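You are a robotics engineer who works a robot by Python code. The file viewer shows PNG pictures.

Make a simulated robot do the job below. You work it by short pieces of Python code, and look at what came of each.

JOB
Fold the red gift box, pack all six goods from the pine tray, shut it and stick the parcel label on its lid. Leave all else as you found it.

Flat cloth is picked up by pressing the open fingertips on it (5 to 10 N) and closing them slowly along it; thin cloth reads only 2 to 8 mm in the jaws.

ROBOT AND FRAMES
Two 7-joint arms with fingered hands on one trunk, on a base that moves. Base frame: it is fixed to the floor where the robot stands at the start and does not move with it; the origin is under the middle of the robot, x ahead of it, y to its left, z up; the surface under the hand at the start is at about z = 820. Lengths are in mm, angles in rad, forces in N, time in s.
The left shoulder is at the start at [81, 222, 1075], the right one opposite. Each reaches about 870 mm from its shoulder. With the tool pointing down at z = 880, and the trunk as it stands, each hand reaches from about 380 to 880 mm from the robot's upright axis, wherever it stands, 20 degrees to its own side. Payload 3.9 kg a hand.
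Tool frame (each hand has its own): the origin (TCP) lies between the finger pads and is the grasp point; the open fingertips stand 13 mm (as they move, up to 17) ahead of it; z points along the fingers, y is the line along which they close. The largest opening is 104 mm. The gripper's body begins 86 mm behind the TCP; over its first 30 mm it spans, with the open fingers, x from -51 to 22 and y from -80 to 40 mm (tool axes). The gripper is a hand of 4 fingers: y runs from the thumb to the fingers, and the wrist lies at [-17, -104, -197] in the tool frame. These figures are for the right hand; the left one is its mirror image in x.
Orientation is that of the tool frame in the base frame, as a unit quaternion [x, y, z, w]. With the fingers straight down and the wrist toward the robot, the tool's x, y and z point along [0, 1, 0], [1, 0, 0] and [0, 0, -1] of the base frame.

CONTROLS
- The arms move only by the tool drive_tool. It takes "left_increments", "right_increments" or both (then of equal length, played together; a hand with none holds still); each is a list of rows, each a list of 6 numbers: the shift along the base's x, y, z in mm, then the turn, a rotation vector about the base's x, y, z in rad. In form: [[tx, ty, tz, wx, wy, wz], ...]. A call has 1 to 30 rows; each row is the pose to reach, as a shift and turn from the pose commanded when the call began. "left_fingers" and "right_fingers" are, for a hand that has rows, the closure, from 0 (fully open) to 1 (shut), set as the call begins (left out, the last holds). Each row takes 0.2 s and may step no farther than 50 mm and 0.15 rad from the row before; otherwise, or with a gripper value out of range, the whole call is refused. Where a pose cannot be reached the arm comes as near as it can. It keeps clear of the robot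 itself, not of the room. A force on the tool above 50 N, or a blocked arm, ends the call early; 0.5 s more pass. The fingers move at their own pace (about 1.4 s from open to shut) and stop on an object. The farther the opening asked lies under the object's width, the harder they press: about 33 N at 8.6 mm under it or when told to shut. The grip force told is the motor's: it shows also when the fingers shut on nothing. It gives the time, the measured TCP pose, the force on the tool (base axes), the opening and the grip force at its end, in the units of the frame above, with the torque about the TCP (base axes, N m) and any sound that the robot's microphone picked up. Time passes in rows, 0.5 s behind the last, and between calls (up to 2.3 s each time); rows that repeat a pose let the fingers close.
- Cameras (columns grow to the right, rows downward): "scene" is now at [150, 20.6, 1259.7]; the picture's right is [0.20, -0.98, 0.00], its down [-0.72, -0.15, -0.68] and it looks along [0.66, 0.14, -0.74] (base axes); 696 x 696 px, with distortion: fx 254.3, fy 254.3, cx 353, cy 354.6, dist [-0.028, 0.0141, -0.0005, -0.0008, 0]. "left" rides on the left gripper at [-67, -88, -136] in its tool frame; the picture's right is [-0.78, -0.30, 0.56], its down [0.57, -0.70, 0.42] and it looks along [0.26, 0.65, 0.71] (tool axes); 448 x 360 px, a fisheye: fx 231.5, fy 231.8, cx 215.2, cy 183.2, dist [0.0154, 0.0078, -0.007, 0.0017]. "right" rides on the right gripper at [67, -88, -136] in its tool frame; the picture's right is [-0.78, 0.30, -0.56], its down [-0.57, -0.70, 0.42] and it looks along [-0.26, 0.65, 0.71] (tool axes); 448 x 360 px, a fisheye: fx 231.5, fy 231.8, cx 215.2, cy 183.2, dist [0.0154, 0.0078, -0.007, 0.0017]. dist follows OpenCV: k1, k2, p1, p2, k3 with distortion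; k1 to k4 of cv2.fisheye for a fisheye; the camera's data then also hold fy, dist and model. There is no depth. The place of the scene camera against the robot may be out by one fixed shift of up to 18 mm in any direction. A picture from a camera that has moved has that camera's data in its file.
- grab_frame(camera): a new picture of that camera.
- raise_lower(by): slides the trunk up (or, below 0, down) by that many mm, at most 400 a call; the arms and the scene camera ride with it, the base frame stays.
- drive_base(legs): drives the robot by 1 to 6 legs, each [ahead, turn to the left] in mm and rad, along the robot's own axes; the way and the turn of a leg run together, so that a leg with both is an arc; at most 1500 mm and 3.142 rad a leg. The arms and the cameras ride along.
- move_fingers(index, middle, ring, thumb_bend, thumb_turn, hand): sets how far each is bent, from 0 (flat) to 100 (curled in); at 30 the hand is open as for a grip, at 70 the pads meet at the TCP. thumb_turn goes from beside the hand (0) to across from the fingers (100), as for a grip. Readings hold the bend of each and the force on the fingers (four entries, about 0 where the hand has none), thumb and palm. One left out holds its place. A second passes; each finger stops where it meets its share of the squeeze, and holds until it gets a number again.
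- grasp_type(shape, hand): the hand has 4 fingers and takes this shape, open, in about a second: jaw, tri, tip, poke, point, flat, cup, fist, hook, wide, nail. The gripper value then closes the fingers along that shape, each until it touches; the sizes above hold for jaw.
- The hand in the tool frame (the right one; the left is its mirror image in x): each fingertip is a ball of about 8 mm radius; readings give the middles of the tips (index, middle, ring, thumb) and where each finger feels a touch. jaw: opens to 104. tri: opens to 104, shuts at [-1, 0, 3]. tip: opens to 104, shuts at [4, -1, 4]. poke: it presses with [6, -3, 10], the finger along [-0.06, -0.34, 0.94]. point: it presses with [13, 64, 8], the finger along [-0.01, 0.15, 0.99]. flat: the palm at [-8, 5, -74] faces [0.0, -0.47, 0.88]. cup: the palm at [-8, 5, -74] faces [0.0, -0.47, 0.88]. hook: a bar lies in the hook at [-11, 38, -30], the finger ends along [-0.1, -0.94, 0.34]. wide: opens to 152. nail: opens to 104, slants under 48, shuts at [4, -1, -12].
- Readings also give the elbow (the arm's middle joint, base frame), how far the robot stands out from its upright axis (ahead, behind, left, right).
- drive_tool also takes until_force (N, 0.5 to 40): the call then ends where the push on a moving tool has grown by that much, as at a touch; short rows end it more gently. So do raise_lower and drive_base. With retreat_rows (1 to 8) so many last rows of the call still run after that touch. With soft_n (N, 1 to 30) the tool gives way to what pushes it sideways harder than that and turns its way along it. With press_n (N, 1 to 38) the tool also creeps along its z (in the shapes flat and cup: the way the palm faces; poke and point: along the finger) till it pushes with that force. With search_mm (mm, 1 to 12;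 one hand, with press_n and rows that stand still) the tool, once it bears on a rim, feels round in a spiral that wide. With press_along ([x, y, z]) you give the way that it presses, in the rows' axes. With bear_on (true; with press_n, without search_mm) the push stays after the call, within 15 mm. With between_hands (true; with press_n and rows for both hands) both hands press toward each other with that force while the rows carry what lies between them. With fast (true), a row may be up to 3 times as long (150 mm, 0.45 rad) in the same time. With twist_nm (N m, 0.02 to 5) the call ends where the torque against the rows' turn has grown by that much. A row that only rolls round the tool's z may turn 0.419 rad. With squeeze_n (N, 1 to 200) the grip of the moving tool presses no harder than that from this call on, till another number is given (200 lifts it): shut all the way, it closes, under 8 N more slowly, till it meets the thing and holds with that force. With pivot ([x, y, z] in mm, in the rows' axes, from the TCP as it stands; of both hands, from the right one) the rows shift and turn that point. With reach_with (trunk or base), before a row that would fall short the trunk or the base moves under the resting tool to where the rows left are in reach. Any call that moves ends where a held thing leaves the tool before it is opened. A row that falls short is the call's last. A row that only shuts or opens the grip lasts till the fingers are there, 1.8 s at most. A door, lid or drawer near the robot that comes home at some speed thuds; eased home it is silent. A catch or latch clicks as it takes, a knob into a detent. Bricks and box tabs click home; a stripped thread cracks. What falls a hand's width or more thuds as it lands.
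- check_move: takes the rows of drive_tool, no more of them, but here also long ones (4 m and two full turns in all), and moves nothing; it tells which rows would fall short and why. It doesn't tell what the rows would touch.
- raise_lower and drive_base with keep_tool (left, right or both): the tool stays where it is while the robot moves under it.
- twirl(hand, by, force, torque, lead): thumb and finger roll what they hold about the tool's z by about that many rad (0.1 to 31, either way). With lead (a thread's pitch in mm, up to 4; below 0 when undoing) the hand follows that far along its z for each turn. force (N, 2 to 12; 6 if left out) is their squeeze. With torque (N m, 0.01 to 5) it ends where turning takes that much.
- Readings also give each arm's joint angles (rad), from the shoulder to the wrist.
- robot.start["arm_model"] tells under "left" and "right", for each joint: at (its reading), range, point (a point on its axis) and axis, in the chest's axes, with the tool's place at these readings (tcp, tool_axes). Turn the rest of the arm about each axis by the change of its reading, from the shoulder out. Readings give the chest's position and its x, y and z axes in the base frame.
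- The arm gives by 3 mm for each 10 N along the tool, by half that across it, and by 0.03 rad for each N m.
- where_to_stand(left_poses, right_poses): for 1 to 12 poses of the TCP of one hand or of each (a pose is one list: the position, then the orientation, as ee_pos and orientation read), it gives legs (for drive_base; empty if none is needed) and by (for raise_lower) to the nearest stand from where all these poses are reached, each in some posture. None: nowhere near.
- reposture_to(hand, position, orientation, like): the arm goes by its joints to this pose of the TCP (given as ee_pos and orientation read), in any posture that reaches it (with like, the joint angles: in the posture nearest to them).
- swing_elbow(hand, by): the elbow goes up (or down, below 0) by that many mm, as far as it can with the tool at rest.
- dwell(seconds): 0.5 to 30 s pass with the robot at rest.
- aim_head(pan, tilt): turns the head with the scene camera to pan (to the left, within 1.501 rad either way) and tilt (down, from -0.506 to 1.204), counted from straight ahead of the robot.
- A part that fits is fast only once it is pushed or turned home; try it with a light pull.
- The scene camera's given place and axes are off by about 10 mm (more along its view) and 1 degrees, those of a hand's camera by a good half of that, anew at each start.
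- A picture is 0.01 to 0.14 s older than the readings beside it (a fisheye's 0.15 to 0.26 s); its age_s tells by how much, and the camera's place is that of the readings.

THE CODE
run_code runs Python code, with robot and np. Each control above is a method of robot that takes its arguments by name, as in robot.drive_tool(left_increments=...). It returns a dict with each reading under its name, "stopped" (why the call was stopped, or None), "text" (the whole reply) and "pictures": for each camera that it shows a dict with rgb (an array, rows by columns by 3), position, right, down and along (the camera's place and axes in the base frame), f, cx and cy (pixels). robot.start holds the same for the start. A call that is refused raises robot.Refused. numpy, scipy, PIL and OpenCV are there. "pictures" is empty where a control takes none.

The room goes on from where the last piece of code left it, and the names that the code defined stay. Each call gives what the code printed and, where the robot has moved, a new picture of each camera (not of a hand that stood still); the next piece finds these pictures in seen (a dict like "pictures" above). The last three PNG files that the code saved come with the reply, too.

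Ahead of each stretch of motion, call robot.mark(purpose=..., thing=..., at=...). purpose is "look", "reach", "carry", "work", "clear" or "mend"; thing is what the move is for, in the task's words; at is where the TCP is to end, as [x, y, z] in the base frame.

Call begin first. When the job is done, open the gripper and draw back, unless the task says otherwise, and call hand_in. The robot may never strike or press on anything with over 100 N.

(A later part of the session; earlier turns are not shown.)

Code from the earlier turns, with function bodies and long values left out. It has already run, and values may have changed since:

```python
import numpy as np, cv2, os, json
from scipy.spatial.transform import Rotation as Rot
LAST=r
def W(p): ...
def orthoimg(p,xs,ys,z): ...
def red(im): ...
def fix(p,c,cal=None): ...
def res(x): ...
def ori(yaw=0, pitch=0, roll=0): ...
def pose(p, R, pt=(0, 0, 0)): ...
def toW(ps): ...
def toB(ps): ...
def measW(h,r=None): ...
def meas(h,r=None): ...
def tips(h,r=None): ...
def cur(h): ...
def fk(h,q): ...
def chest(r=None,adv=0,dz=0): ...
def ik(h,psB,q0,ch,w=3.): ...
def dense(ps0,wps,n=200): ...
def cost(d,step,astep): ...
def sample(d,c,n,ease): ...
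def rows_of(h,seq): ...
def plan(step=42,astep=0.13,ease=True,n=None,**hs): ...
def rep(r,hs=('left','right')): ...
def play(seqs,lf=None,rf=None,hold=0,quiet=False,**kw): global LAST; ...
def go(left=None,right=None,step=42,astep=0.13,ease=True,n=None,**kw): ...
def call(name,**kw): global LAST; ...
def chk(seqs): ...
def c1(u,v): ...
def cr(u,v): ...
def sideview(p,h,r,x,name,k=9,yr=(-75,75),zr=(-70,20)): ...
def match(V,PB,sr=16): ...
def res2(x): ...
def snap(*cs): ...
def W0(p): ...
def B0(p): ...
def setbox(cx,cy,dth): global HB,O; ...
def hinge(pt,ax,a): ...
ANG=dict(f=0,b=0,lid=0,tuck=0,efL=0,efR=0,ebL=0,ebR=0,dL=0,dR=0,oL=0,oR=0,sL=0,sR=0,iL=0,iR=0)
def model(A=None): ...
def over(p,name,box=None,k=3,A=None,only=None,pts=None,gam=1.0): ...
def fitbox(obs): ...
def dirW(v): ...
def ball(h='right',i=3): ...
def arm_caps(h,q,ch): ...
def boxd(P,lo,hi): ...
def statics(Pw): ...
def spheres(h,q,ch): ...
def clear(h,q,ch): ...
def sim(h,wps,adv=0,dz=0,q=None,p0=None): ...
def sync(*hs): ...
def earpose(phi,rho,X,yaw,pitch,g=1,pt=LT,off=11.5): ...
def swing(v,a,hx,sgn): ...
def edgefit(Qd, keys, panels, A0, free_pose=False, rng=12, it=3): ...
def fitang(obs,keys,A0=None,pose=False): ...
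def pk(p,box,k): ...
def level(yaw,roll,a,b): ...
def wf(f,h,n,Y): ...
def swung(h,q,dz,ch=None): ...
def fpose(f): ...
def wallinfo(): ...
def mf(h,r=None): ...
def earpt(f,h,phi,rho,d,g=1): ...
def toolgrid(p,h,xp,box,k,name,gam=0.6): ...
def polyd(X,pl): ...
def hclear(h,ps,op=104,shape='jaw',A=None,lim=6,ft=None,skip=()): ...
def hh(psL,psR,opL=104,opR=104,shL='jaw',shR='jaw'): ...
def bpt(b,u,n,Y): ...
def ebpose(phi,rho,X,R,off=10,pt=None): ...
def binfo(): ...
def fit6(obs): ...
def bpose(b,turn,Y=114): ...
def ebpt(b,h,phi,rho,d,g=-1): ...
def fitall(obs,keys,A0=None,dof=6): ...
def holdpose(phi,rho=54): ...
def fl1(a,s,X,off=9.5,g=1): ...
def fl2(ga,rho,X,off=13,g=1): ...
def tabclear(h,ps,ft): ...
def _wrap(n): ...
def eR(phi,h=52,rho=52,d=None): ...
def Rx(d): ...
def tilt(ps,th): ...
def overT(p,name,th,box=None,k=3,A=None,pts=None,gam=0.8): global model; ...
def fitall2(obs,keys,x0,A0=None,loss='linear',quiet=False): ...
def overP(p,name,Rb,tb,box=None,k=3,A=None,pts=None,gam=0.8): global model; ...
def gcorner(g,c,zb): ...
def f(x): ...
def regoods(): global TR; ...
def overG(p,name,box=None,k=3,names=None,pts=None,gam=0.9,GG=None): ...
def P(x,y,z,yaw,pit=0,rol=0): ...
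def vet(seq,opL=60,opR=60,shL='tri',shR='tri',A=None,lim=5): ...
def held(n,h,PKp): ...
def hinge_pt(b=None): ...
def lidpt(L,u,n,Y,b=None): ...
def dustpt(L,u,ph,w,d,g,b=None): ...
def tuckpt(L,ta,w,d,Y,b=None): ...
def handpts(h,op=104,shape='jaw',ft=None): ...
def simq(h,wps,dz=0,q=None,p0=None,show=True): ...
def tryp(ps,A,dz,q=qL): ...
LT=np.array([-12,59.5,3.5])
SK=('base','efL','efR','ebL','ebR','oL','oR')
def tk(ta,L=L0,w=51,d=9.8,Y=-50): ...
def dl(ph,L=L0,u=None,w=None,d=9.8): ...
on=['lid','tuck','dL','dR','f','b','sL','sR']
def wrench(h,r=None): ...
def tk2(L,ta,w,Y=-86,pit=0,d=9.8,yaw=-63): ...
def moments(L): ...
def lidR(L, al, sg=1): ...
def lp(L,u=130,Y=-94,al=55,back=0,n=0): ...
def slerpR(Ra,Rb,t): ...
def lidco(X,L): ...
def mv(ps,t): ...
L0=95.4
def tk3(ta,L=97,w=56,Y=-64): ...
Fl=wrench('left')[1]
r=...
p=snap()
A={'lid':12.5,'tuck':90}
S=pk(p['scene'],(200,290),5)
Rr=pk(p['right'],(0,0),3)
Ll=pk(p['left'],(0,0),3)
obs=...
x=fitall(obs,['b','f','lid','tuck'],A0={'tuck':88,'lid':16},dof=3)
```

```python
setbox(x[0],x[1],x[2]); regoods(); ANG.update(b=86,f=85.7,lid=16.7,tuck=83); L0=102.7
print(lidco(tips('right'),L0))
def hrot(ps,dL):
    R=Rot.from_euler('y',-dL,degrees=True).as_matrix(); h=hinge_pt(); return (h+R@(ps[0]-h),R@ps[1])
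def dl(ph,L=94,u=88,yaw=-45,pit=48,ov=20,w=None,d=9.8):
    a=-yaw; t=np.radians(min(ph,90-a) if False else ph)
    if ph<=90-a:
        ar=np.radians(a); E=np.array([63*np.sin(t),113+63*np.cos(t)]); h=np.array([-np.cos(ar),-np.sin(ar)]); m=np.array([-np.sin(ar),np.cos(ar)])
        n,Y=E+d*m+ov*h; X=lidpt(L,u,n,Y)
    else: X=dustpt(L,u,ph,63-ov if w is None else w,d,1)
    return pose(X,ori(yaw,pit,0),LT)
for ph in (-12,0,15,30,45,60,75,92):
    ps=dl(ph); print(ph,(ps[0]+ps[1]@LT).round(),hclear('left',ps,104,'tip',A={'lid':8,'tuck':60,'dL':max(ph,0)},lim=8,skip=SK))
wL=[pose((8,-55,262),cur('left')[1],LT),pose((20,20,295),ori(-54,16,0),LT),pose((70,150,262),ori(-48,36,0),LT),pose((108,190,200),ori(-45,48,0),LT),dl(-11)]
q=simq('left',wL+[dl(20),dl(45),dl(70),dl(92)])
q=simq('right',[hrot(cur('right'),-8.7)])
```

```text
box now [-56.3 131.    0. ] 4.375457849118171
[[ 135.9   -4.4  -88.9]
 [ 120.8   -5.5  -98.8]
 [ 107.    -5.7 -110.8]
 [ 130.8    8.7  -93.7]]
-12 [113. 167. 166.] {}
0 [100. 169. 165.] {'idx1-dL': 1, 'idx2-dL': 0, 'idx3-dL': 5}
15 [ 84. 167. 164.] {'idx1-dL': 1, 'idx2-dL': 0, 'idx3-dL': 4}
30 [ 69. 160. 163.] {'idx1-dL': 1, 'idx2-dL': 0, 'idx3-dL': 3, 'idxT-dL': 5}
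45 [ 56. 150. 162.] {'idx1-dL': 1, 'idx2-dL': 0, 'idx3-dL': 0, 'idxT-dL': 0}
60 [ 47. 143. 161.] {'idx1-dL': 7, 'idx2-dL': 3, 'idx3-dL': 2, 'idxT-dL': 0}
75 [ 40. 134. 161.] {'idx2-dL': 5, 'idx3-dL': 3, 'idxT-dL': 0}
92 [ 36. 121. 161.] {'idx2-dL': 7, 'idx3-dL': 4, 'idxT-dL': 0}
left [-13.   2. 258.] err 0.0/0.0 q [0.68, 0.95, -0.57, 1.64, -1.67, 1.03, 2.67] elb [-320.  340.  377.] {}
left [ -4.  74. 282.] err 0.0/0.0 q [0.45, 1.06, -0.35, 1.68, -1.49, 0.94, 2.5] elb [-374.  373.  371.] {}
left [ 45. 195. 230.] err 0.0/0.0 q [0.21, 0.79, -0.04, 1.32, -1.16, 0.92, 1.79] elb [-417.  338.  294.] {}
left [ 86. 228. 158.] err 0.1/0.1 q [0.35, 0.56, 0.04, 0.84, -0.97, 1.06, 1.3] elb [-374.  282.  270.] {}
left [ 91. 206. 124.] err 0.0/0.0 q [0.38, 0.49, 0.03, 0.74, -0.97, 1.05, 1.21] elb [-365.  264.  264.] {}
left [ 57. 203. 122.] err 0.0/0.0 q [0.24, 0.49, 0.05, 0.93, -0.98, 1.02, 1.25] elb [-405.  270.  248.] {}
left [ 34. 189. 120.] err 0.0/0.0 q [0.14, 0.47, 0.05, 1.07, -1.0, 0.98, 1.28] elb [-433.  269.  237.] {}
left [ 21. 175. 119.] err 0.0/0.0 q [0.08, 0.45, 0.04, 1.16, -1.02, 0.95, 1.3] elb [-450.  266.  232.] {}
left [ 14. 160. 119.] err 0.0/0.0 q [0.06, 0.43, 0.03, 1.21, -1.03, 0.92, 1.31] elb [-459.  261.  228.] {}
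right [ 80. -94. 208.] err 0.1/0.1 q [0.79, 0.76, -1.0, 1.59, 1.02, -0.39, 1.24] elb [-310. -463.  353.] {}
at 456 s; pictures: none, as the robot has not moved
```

```python
YW=-39
wL=[pose((8,-58,262),cur('left')[1],LT),pose((18,20,298),ori(-52,16,0),LT),pose((66,150,268),ori(-45,34,0),LT),pose((108,186,205),ori(YW,47,0),LT),dl(-10,yaw=YW)]
s=plan(left=wL,right=[hrot(cur('right'),-8.7)],step=42)
vet(s,104,3,'tip','jaw',A={'lid':10,'tuck':58},lim=0) if False else None
for i,ps in enumerate(s['left']):
    c=hclear('left',ps,104,'tip',A={'lid':16.7-8.7*(i+1)/len(s['left']),'tuck':58},lim=8,skip=SK)
    if c: print(i,c)
chk(s)
robot.mark(purpose='reach',thing='left dust flap of the lid',at=[float(v) for v in W(wL[-1][0])])
r=play(s); moments(94); print(LAST['left_joint angles']); print(lidco(tips('left'),94)); print(lidco(tips('right'),94))
p=snap()
A={'lid':8,'tuck':58}
over(p['scene'],'s.png',(200,290,400,460),5,A=A,only=on,gam=0.7)
over(p['right'],'r.png',None,3,A=A,only=on,gam=0.7)
over(p['left'],'l.png',None,3,A=A,only=on,gam=0.7)
```

```text
0 {'idx3-tuck': 3, 'idxT-tuck': -4}
10 {'idx1-dL': 6, 'idx2-dL': 6}
every row is in reach
left fingertips at the last pose, as now bent (base frame): [[1041.0, 546.0, 982.0], [1015.0, 623.0, 970.0], [1026.0, 640.0, 974.0], [1005.0, 619.0, 897.0]]
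right fingertips at the last pose, as now bent (base frame): [[943.0, 306.0, 1034.0], [942.0, 296.0, 1019.0], [939.0, 284.0, 1004.0], [929.0, 305.0, 1028.0]]
   left_touch [[-18.3, 55.2, -9.1], None, None, None]
   right_touch [[7.0, 0.3, 3.7], [-11.2, -2.5, 3.0], [-28.6, -4.1, -2.2], [0.1, -3.0, 1.5]]
   left joints allow a turn about the tool's z of [4.712, -4.189]
   right joints allow a turn about the tool's z of [2.094, -1.222]
t=459.0 left: tcp [ 85.7 206.5 124.2] dev [-0.5  0.4  0.2] F [0.5 3.5 1.7] w 103.7 ff [3.8, 0.0, 0.0, 0.0, 0.0, 0.0] elb [-395.5  266.5  249.3]
t=459.0 right: tcp [ 80.6 -96.2 209.1] dev [ 0.7 -1.8  1. ] F [ 0.7 -2.2 -0.5] w 0.0 ff [14.0, 10.6, 2.6, 0.0, 27.1, 0.0] elb [-311.5 -468.9  361.1]
left F on card [-0.5 -3.5 -1.7] hinge 17 crease -72 yaw -272
right F on card [-0.7  2.2  0.5] hinge -34 crease -141 yaw 105
[0.267, 0.476, 0.017, 0.925, -0.935, 0.894, 1.237]
[[ 88.5 -31.7 171.8]
 [ 77.4  16.4 237.8]
 [ 79.3   9.3 258. ]
 [  5.6  29.7 231.5]]
[[ 136.8   -9.4  -89.2]
 [ 122.7   -6.8 -100.2]
 [ 109.2   -4.8 -114.4]
 [ 134.1    4.5  -94.6]]
at 459 s; pictures: scene, right, left, s.png, r.png, l.png
```

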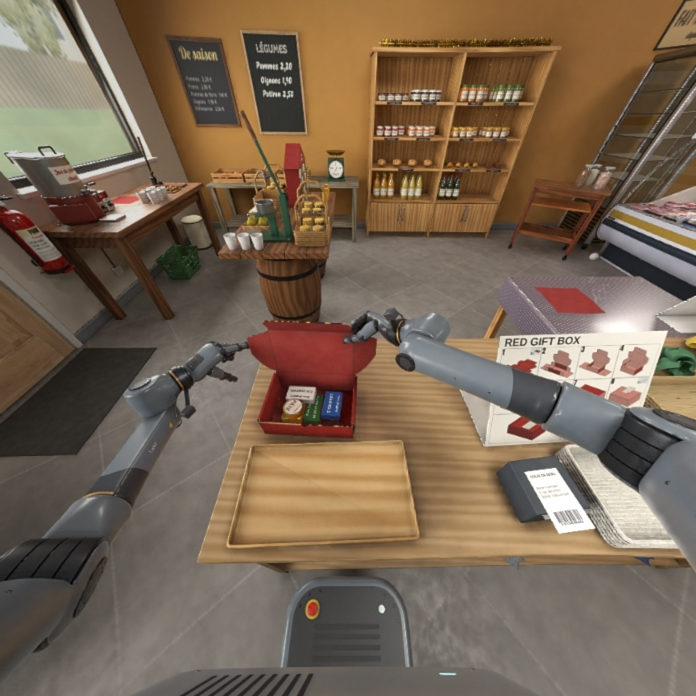

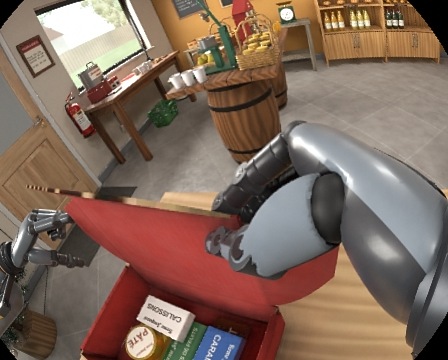

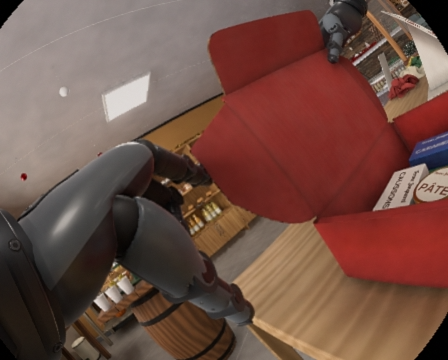

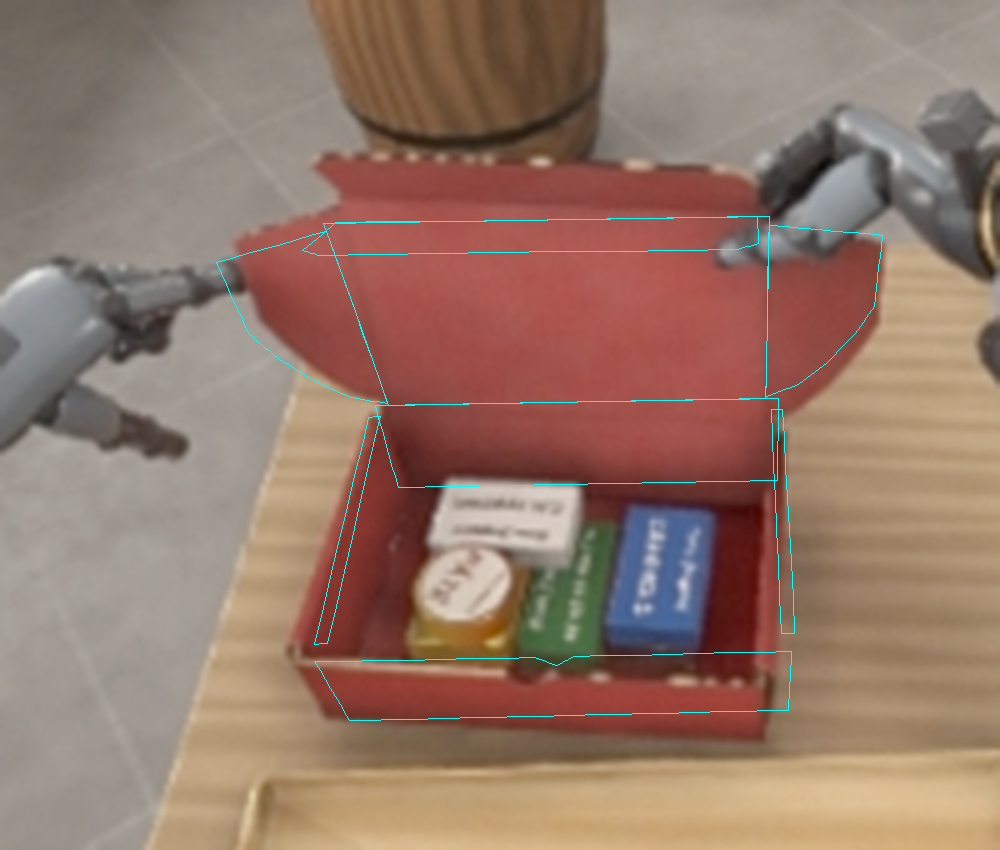

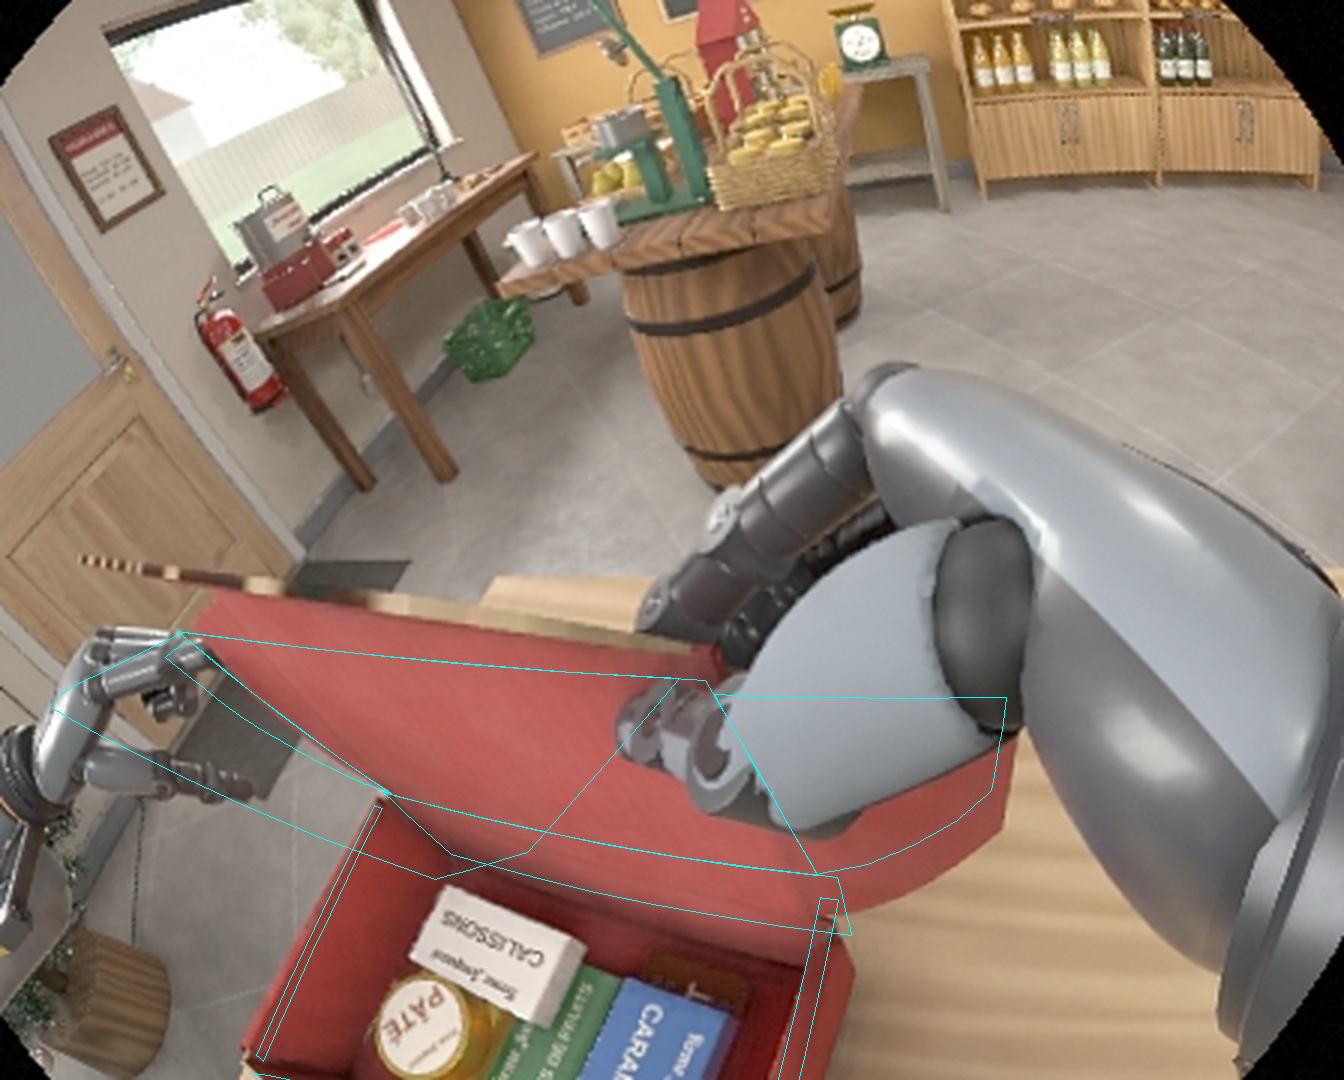

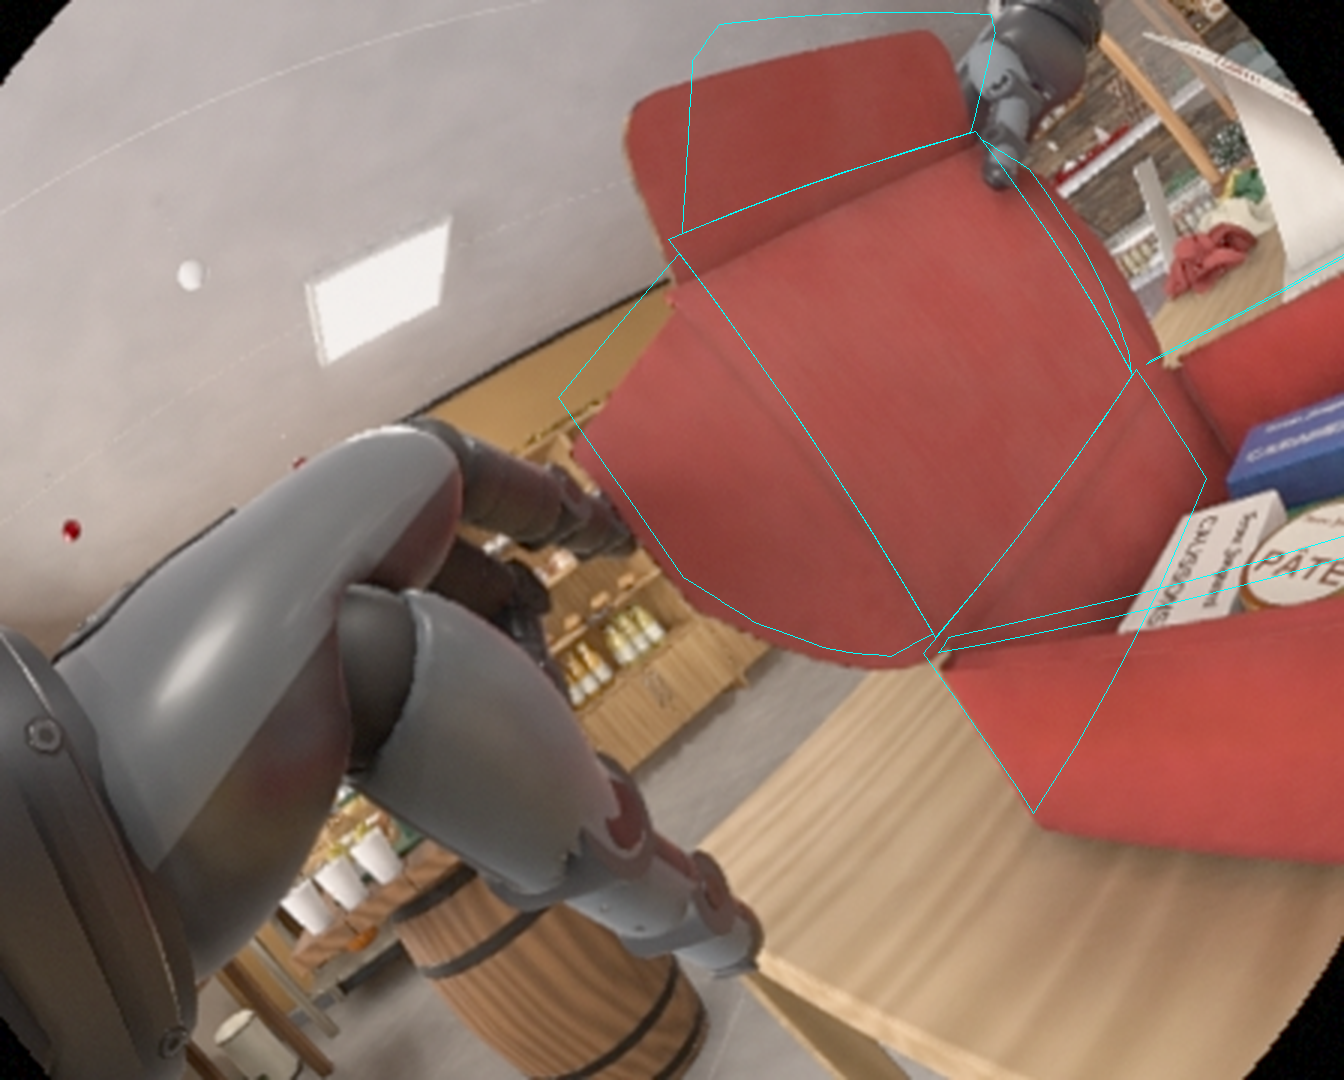

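```python
S=pk(p['scene'],(200,290),5); Rr=pk(p['right'],(0,0),3); Ll=pk(p['left'],(0,0),3)
obs=[S(770,683)+('f',1),S(293,657)+('f',5),S(767,740)+('f',0),S(328,718)+('f',6),S(235,243)+('dL',5),S(525,677)+('f',3),
     Rr(720,650)+('lid',1),Rr(243,1055)+('f',5),Rr(832,912)+('lid',0),Rr(383,795)+('lid',3),Rr(208,590)+('lid',2),Rr(80,559)+('tuck',3),
     Ll(666,290)+('lid',2),Ll(572,443)+('dL',5),Ll(938,660)+('lid',3),Ll(1042,828)+('b',3),Ll(628,120)+('tuck',4),Ll(925,30)+('tuck',2),Ll(1168,368)+('lid',0)]
x=fitall(obs,['b','f','lid','tuck','dL'],A0={'tuck':38,'lid':4},dof=3)
pp,R=meas('left'); print(pp+R@np.array([-18.3,55.2,-9.1]))
```

```text
pose [-12.7   6.   -4.2] {'b': 81.5, 'f': 91.2, 'lid': 3.7, 'tuck': 39.0, 'dL': -3.1} 
res [[-0.1, -1.2], [0.1, -0.1], [0.1, 1.3], [-0.2, 1.8], [0.1, -2.9], [1.5, 0.1], [0.4, 0.1], [-0.0, 0.9], [-6.9, 0.3], [4.5, -0.2], [2.1, -0.8], [-0.8, 1.4], [-5.6, -2.5], [-7.3, -1.4], [-0.6, -6.9], [0.3, -4.9], [-7.1, 0.6], [-1.3, -1.8], [-4.2, -1.3]]
[ 97.3 173.4 171.4]
at 459 s; pictures: none, as the robot has not moved
```

```python
x6=fitall2(obs,['b','lid','tuck','dL'],[-12,6,0,0,0,-4],A0={'tuck':38,'lid':4,'f':85.7})
print(LAST['right_mean force'] if 'right_mean force' in LAST else '', wrench('right'), wrench('left'))
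```

```text
pose [-8.8  5.4 -2.3  0.3  2.1 -3.8] {'b': 86.3, 'lid': 1.7, 'tuck': 35.8, 'dL': 1.3} 
res [[0.4, -1.4], [0.4, -0.0], [0.5, -0.3], [0.3, 0.5], [-0.2, -0.3], [2.0, -0.2], [2.3, 3.5], [-0.5, 1.6], [-5.9, 0.5], [6.0, 1.1], [3.5, 2.6], [1.4, 2.8], [-2.1, -1.1], [-3.9, -1.5], [1.6, -4.0], [-0.3, -2.1], [-4.4, 1.9], [0.2, 0.5], [-3.0, 1.9]] 2 7
 (array([ 80.6, -96.2, 209.1]), array([-0.7,  2.2,  0.5]), array([ 14.8, 129.2,   0. ])) (array([ 85.7, 206.5, 124.2]), array([-0.5, -3.5, -1.7]), array([269.2,   4.7, -70. ]))
at 459 s; pictures: none, as the robot has not moved
```

```python
setbox(-9.5,5.5,-4); regoods(); ANG.update(b=85.5,f=86.5,lid=2,tuck=37,dL=0); L0=87.5
print(lidco(tips('left'),L0)[0], lidco(cur('left')[0]+cur('left')[1]@LT,L0))
wL=[dl(10,L=88,yaw=-36,ov=17),dl(24,L=89,yaw=-37,ov=17),dl(38,L=90,yaw=-38,ov=17),dl(52,L=91,yaw=-39,ov=17),dl(66,L=92,u=92,yaw=-41,w=46),dl(79,L=92,u=97,yaw=-43,w=46),dl(90,L=92,u=102,yaw=-45,w=46)]
for ps in wL: print((ps[0]+ps[1]@LT).round(),end=' ')
robot.mark(purpose='work',thing='left dust flap of the lid',at=[float(v) for v in W(wL[-1][0])])
r=go(left=wL,step=24); moments(90); print(lidco(tips('left'),90)); rep(r,['right'])
p=snap()
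A={'lid':4,'dL':90}
over(p['scene'],'s.png',(200,290,400,460),5,A=A,only=on,gam=0.7)
over(p['right'],'r.png',None,3,A=A,only=on,gam=0.7)
over(p['left'],'l.png',None,3,A=A,only=on,gam=0.7)
```

```text
box now [-66.2 135.7   0. ] 0.3754578491181723
[ 91.5 -18.4 174.2] [[ 91.1 -19.6 172.6]]
[ 97. 173. 163.] [ 81. 168. 164.] [ 66. 160. 164.] [ 54. 149. 163.] [ 45. 141. 166.] [ 39. 131. 171.] [ 36. 123. 176.]    left_touch [[-16.4, 63.3, 9.4], None, None, None]
   right_touch [[6.7, -0.4, 3.0], [-11.3, -1.1, 3.6], [-30.3, -1.1, -1.2], [-0.3, -4.4, 2.4]]
   left joints allow a turn about the tool's z of [4.712, -0.873]
t=460.4 left: tcp [ 14.5 161.5 133.1] dev [-0.2  0.2 -1.1] F [ 0.9  1.3 -1.1] w 100.9 ff [2.3, 0.0, 0.0, 0.1, 0.0, 0.0] elb [-456.9  241.1  239.3]
left F on card [-0.9 -1.3  1.1] hinge -6 crease -146 yaw 48
right F on card [0.2 2.9 1.6] hinge -145 crease -115 yaw 225
[[ 96.2  51.1 124. ]
 [ 85.5  89.7 194.9]
 [ 87.9  80.6 214.2]
 [ 13.   99.4 189.9]]
   left_touch [[-16.4, 63.3, 9.4], None, None, None]
   right_touch [[6.7, -0.4, 3.0], [-11.3, -1.1, 3.6], [-30.3, -1.1, -1.2], [-0.3, -4.4, 2.4]]
   left joints allow a turn about the tool's z of [4.712, -0.873]
t=460.4 right: tcp [ 96.9 -94.8 208.2] dev [ 0.8 -1.3  0.1] F [-0.2 -2.9 -1.6] w 0.0 ff [12.0, 11.8, 4.3, 0.1, 28.1, 0.0] elb [-263.4 -493.7  362.4]
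at 460 s; pictures: scene, left, s.png, r.png, l.png
```

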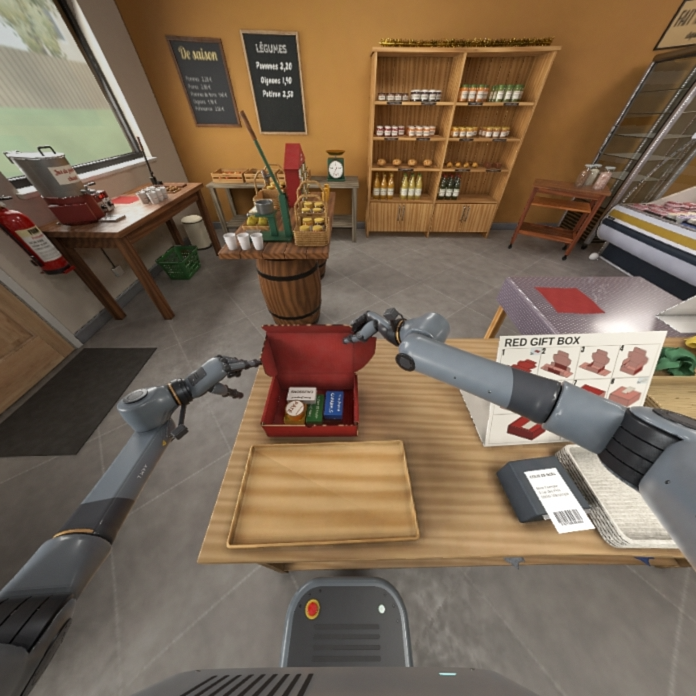

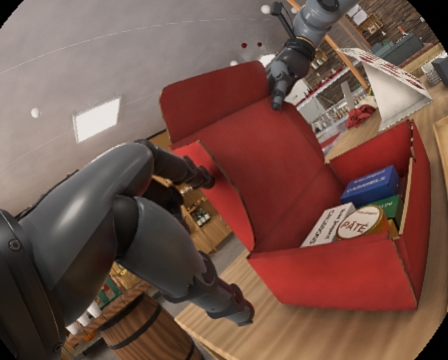

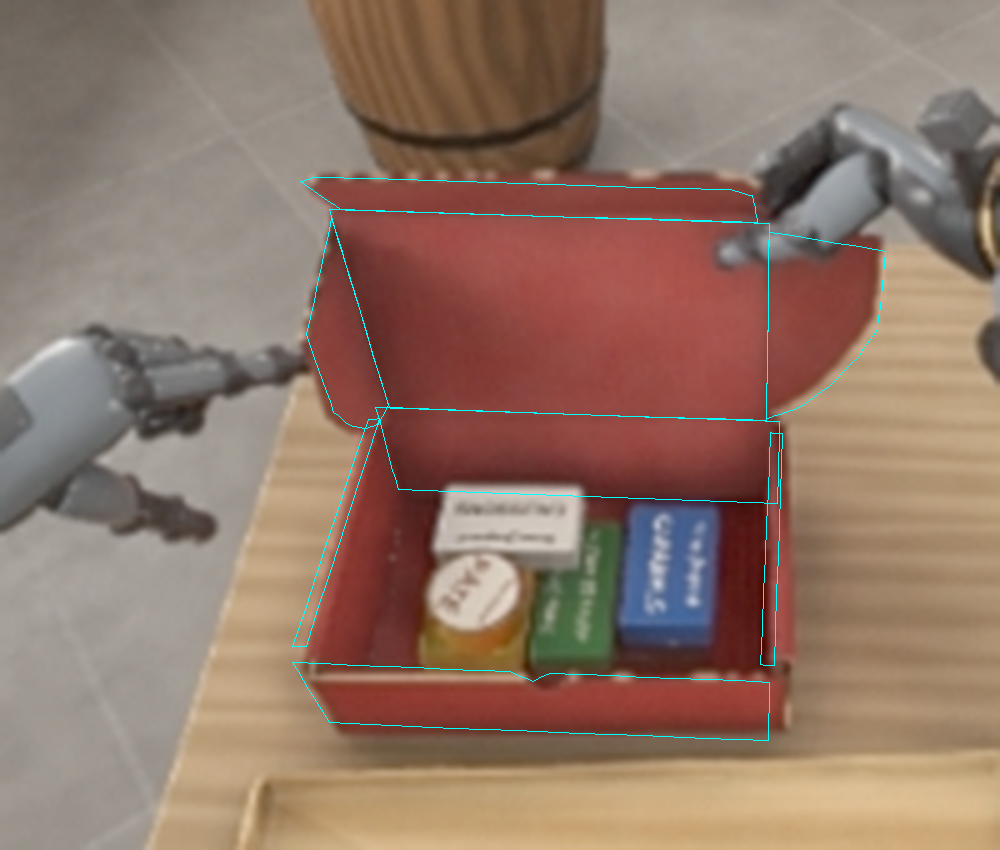

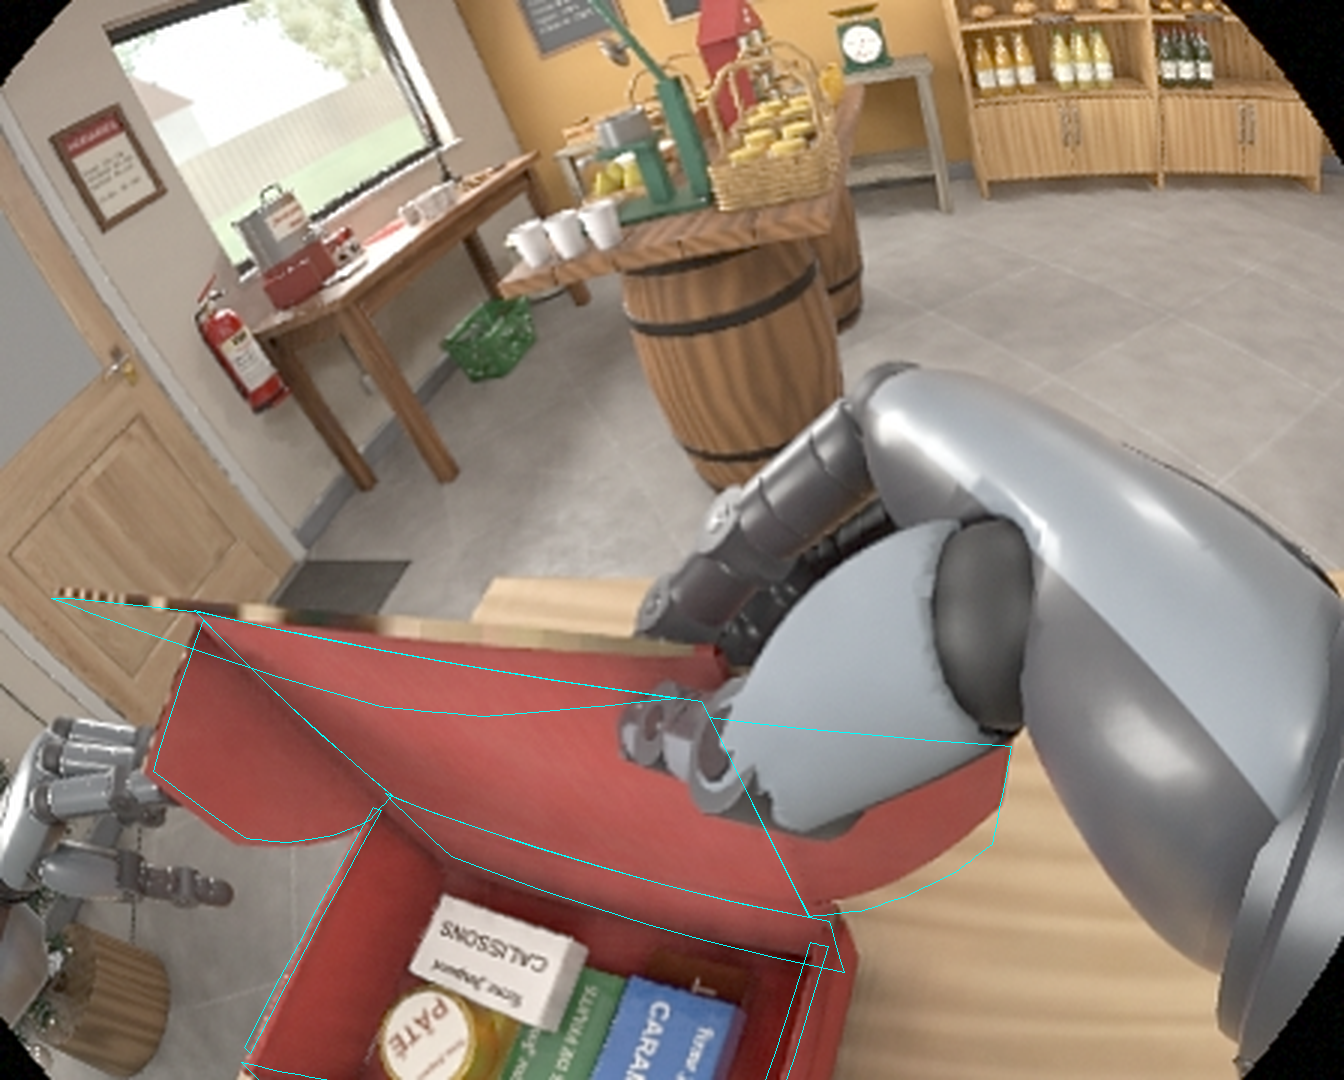

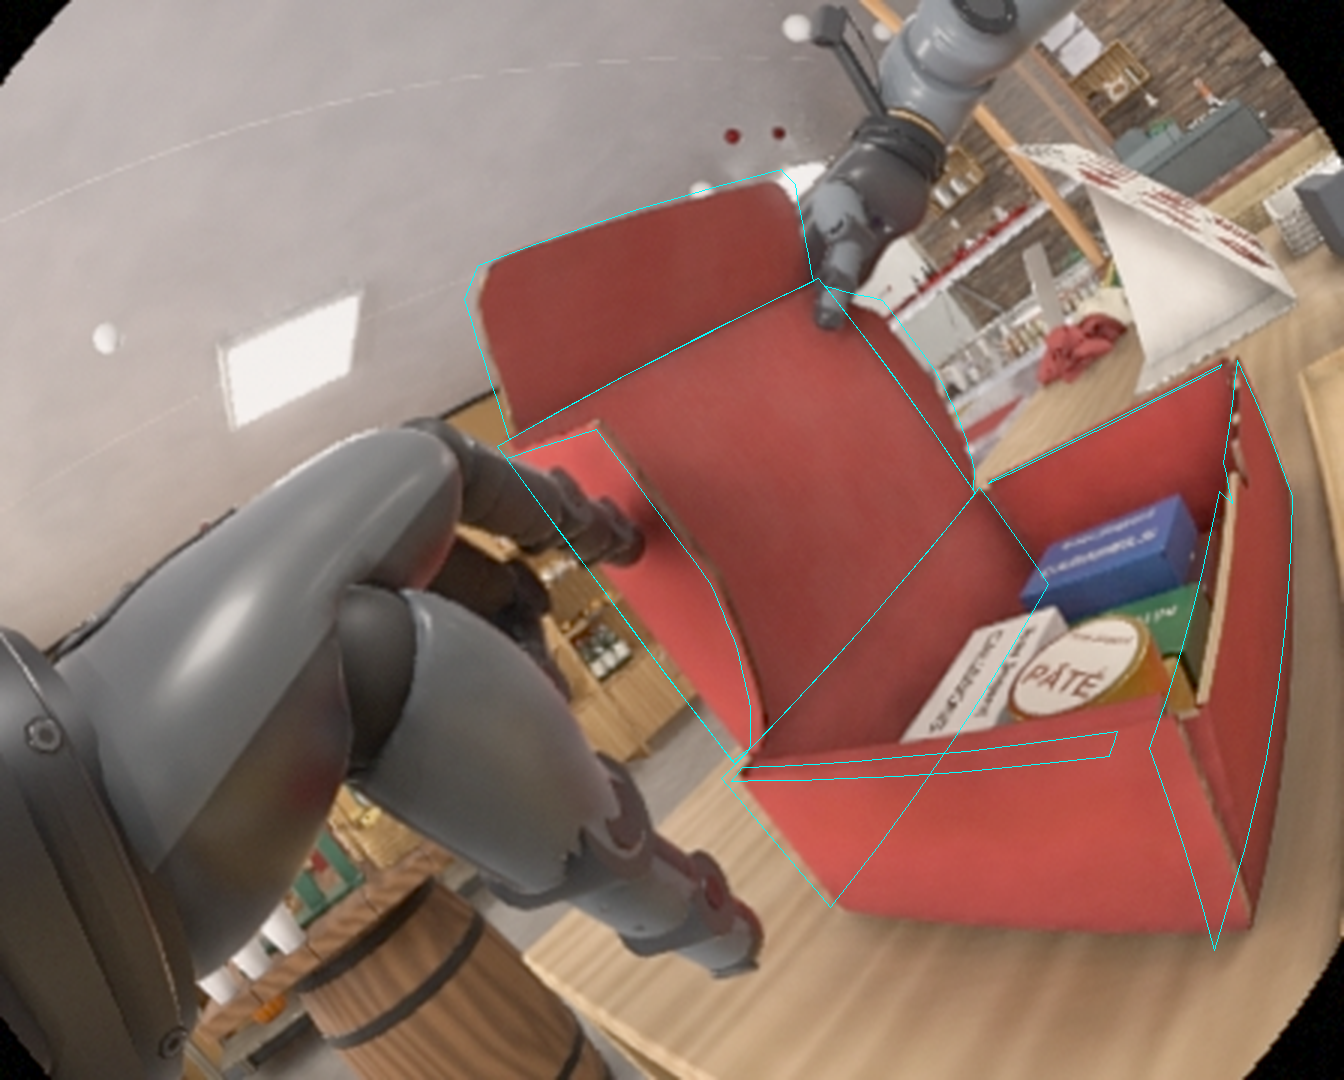

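```python
S=pk(p['scene'],(200,290),5); Rr=pk(p['right'],(0,0),3); Ll=pk(p['left'],(0,0),3)
obs=[S(790,672)+('f',1),S(312,677)+('f',5),S(786,727)+('f',0),S(340,731)+('f',6),S(546,686)+('f',3),S(882,236)+('dR',5),
     Rr(720,650)+('lid',1),Rr(245,1068)+('f',5),Rr(828,903)+('lid',0),Rr(388,800)+('lid',3),Rr(200,617)+('lid',2),Rr(55,594)+('tuck',3),Rr(142,757)+('dL',5),Rr(238,843)+('dL',4),
     Ll(603,421)+('dL',5),Ll(1200,706)+('f',5),Ll(1252,926)+('f',6),Ll(1238,360)+('f',1),Ll(846,910)+('b',3),Ll(478,300)+('tuck',4),Ll(770,183)+('tuck',2),Ll(975,490)+('lid',0)]
x=fitall(obs,['b','f','lid','tuck','dL','dR'],A0={'tuck':38,'lid':3,'dL':85},dof=3)
```

```text
pose [-1.3 -5.4  3. ] {'b': 84.9, 'f': 85.7, 'lid': 1.9, 'tuck': 39.2, 'dL': 87.1, 'dR': -11.3} 
res [[-0.2, 0.6], [-1.0, 0.4], [-0.0, 1.1], [0.6, 1.1], [1.0, -0.0], [0.4, -0.2], [0.3, 0.6], [-0.1, 6.0], [-4.3, 0.8], [0.6, 2.8], [-1.3, -2.2], [0.6, 0.1], [2.2, 4.1], [0.5, -0.1], [-2.6, -0.1], [-0.6, 0.5], [-0.4, -1.8], [-2.4, -0.8], [-0.4, -0.9], [-3.0, -0.1], [0.7, 0.2], [-2.1, 2.0]]
at 460 s; pictures: none, as the robot has not moved
```

```python
setbox(x[0],x[1],x[2]); regoods(); ANG.update(b=85,f=85.7,lid=1.9,tuck=39,dL=87,dR=-11); L0=87
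print(lidco(tips('left'),L0)[0], lidco(tips('right'),L0))
OPR=42; RT=np.array([-0.5,-9-51*OPR/104,2.5])
def Rlid(L,yaw,al=55):
    t=np.radians(L); eu=np.array([np.cos(t),0,np.sin(t)])
    return Rot.from_rotvec(eu*np.radians(yaw)).as_matrix()@lidR(L,al)
def mind(h,ps,op,shape,A,name,pref=None):
    S=[s for s in handpts(h,op,shape) if pref is None or s[0].startswith(pref)]; X=ps[0]+np.array([s[1] for s in S])@ps[1].T
    d=polyd(X,model(A)[name])-np.array([s[2] for s in S])-1.5; return d.min(),S[d.argmin()][0]
def dr(ph,L=92,u=None,w=None,yaw=None,gap=0):
    t=np.clip((ph+11)/101,0,1); yaw=-28+50*t**1.6 if yaw is None else yaw; u=88+18*t if u is None else u; w=52-6*t if w is None else w
    A={'lid':L-ANG['b'],'dR':ph}
    for d in np.arange(45,5,-0.5):
        ps=pose(dustpt(L,u,ph,w,d,-1),Rlid(L,yaw),RT)
        if mind('right',ps,OPR,'jaw',A,'dR','th')[0]<=gap: break
    return ps
for ph in (-11,0,15,30,45,60,75,90):
    ps=dr(ph); print(ph,lidco(ps[0]+ps[1]@RT,92)[0],hclear('right',ps,OPR,'jaw',A={'lid':7,'dR':ph},lim=7,skip=SK))
def th(u,n,Y,yaw,L=90): return pose(lidpt(L,u,n,Y),Rlid(L,yaw),RT)
wR=[th(158,31,-134,0),th(167,4,-162,-10),th(150,-27,-178,-21),th(118,-38,-176,-27),dr(-11,L=89,gap=8)]
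sR=plan(right=wR,step=32)
for Lx in (87,96):
  for i,ps in enumerate(sR['right']):
    c=hclear('right',ps,OPR,'jaw',A={'lid':Lx-85},lim=7,skip=SK)
    if c: print(Lx,i,c)
q=simq('right',wR+[dr(30),dr(60),dr(90),hrot(dr(90),25),hrot(dr(90),50)])
```

```text
box now [-67.5 130.4   0. ] 3.423093023460122
[ 93.8  48.6 127.2] [[ 136.7   -4.1  -87.4]
 [ 122.6   -4.3  -98.7]
 [ 109.1   -4.7 -112.5]
 [ 131.2    8.7  -94.3]]
-11 [  88.   -49.7 -156.3] {'th1-dR': 0, 'th2-dR': 2}
0 [  90.   -29.5 -164.3] {'th1-dR': 5, 'th2-dR': 0, 'th3-dR': 4}
15 [  92.6   -7.7 -167.3] {'th2-dR': 0, 'th3-dR': 0}
30 [  95.3   11.8 -163.4] {'th2-dR': 0, 'th3-dR': 0, 'thT-dR': 5}
45 [  98.    27.7 -154.1] {'th2-dR': 1, 'th3-dR': 1, 'thT-dR': 0}
60 [ 100.7   36.6 -145.1] {'th3-dR': 4, 'thT-dR': 0}
75 [ 103.3   42.8 -134.3] {'idxT-lid': 5, 'idxT-dR': 5, 'th3-dR': 7, 'thT-dR': 0}
90 [ 106.    46.  -122.5] {'idx3-lid': 2, 'idxT-lid': -4, 'mid3-lid': 7, 'midT-lid': 1, 'midT-dR': 3, 'thT-dR': 0}
87 1 {'ringT-dR': 3}
87 5 {'th2-dR': 1, 'th3-dR': 2}
87 6 {'th1-dR': 4, 'th2-dR': 1, 'th3-dR': 7}
87 7 {'th1-dR': -1, 'th2-dR': 2}
96 0 {'th3-lid': 5, 'thT-lid': 2, 'th3-tuck': 7, 'thT-tuck': 6, 'th3-dR': 5, 'thT-dR': 3}
right [  85. -136.  236.] err 0.0/0.0 q [0.8, 0.93, -1.02, 1.72, 1.07, -0.36, 1.28] elb [-306. -506.  382.] {}
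right [ 111. -169.  245.] err 0.1/0.1 q [0.68, 0.88, -0.86, 1.7, 0.79, -0.45, 1.5] elb [-321. -502.  355.] {}
right [ 140. -190.  228.] err 0.1/0.1 q [0.59, 0.73, -0.75, 1.61, 0.48, -0.54, 1.68] elb [-328. -474.  316.] {}
right [ 150. -191.  196.] err 0.0/0.0 q [0.53, 0.59, -0.69, 1.51, 0.26, -0.55, 1.77] elb [-336. -445.  286.] {}
right [ 167. -171.  164.] err 0.0/0.0 q [0.57, 0.47, -0.71, 1.34, 0.2, -0.51, 1.78] elb [-323. -412.  278.] {}
right [  99. -173.  173.] err 0.0/0.0 q [0.48, 0.72, -0.81, 1.62, 0.36, -0.38, 1.69] elb [-356. -478.  296.] {}
right [  76. -147.  178.] err 0.1/0.1 q [0.84, 0.95, -1.28, 1.62, 0.74, -0.07, 1.61] elb [-304. -507.  387.] {}
right [  65. -113.  183.] err 0.1/0.1 q [1.32, 0.82, -1.94, 1.3, 0.58, 0.51, 2.0] elb [-235. -450.  465.] {}
right [  22. -113.  164.] err 0.1/0.1 q [0.79, 0.92, -1.34, 1.58, 0.45, 0.26, 1.33] elb [-312. -504.  370.] {}
right [ -10. -113.  128.] err 0.0/0.0 q [0.39, 0.75, -1.02, 1.55, 0.29, 0.4, 0.79] elb [-383. -486.  285.] {'goods': (56, 'wrist')}
at 460 s; pictures: none, as the robot has not moved
```

```python
OPR=47; RT=np.array([-0.5,-9-51*OPR/104,2.5])
def dr(ph,L=92,u=None,w=None,yaw=None,gap=0):
    t=np.clip((ph+11)/101,0,1); yaw=-20+42*t**1.8 if yaw is None else yaw; u=90+16*t if u is None else u; w=56-10*t**1.5 if w is None else w
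    A={'lid':L-ANG['b'],'dR':ph}
    for d in np.arange(45,5,-0.5):
        ps=pose(dustpt(L,u,ph,w,d,-1),Rlid(L,yaw),RT)
        if mind('right',ps,OPR,'jaw',A,'dR','th')[0]<=gap: break
    return ps
for ph in (-11,0,15,30,45,60,75,90):
    ps=dr(ph); print(ph,lidco(ps[0]+ps[1]@RT,92)[0],hclear('right',ps,OPR,'jaw',A={'lid':7,'dR':ph},lim=7,skip=SK))
wR=[th(163,32,-140,0),th(170,2,-168,-8),th(153,-30,-186,-15),th(120,-40,-184,-19),dr(-11,L=88,gap=5)]
sR=plan(right=wR,step=32); bad=False
for Lx in (87,93):
  for i,ps in enumerate(sR['right']):
    c=hclear('right',ps,OPR,'jaw',A={'lid':Lx-85},lim=5,skip=SK)
    if c: print(Lx,i,c); bad|=min(c.values())<0
print(lidco(wR[-1][0]+wR[-1][1]@RT,88))
if not bad:
    robot.mark(purpose='clear',thing='lid of the red gift box',at=[float(v) for v in W(cur('right')[0])])
    r=play({'right':[cur('right')]},rf=1-(OPR+2)/104,hold=1)
    robot.mark(purpose='reach',thing='right dust flap of the lid',at=[float(v) for v in W(wR[-1][0])])
    r=play(sR); rep(r,['left']); print(lidco(tips('right'),88),r['right_fingertips'])
    p=snap()
    A={'lid':5}
    over(p['scene'],'s.png',(200,290,400,460),5,A=A,only=on,gam=0.7)
    over(p['right'],'r.png',None,3,A=A,only=on,gam=0.7)
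    over(p['left'],'l.png',None,3,A=A,only=on,gam=0.7)
```

```text
-11 [  90.   -36.7 -162.9] {'th2-dR': 0, 'th3-dR': 1}
0 [  91.7  -23.  -168.6] {'th2-dR': 0, 'th3-dR': 0}
15 [  94.1   -2.3 -170.2] {'th2-dR': 0, 'th3-dR': 0}
30 [  96.5   17.2 -164.8] {'th2-dR': 0, 'th3-dR': 0, 'thT-dR': 1}
45 [  98.9   30.  -156.4] {'th2-dR': 3, 'th3-dR': 1, 'thT-dR': 0}
60 [ 101.2   38.6 -146.3] {'th3-dR': 4, 'thT-dR': 0}
75 [ 103.6   44.  -134.6] {'thT-dR': 0}
90 [ 106.    46.  -122.5] {'idx3-lid': 7, 'idxT-lid': 1, 'midT-lid': 5, 'thT-dR': 0}
87 6 {'th2-dR': 4, 'th3-dR': 4}
87 7 {'th2-dR': 3}
[[  90.   -43.6 -161.6]]
   left_mean force [0.49, 1.79, -0.08]
   left_touch [[-17.7, 65.6, 7.6], None, None, None]
   right_mean force [-0.16, -0.6, -0.73]
   right joints allow a turn about the tool's z of [2.094, -1.222]
t=462.3 right: tcp [ 92.1 -93.6 210.1] dev [-0.5 -0.4  2. ] F [-0.1 -0.7  0.5] w 47.8 ff [0.0, 0.0, 0.0, 0.0, 0.1, 0.1] elb [-285.4 -471.7  360.2]
   left_touch [[-17.7, 64.7, 7.3], None, None, None]
   right joints allow a turn about the tool's z of [1.745, -1.222]
t=464.4 right: tcp [ 163.4 -174.8  166.7] dev [ 0.7 -0.6  1.7] F [ 0.2 -0.2  0.1] w 47.9 ff [0.0, 0.0, 0.0, 0.0, 0.1, 0.1] elb [-308.7 -440.6  308.7]
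   left_touch [[-17.7, 64.7, 7.3], None, None, None]
   right joints allow a turn about the tool's z of [1.745, -1.222]
t=464.4 left: tcp [ 22.6 165.5 132.9] dev [-2.3 -0.  -1.3] F [-0.5  2.1  0.8] w 102.1 ff [1.8, 0.0, 0.0, 0.0, 0.0, 0.0] elb [-441.8  270.3  239.3]
[[ 100.  -106.8 -177.4]
 [  81.9 -102.4 -188.2]
 [  67.9  -99.6 -202.9]
 [  92.3  -43.  -162.1]] [[10.1, 32.1, 3.5], [-11.4, 31.5, 4.3], [-31.4, 33.8, 0.2], [-0.1, -33.1, 2.0]]
at 464 s; pictures: scene, right, s.png, r.png, l.png
```

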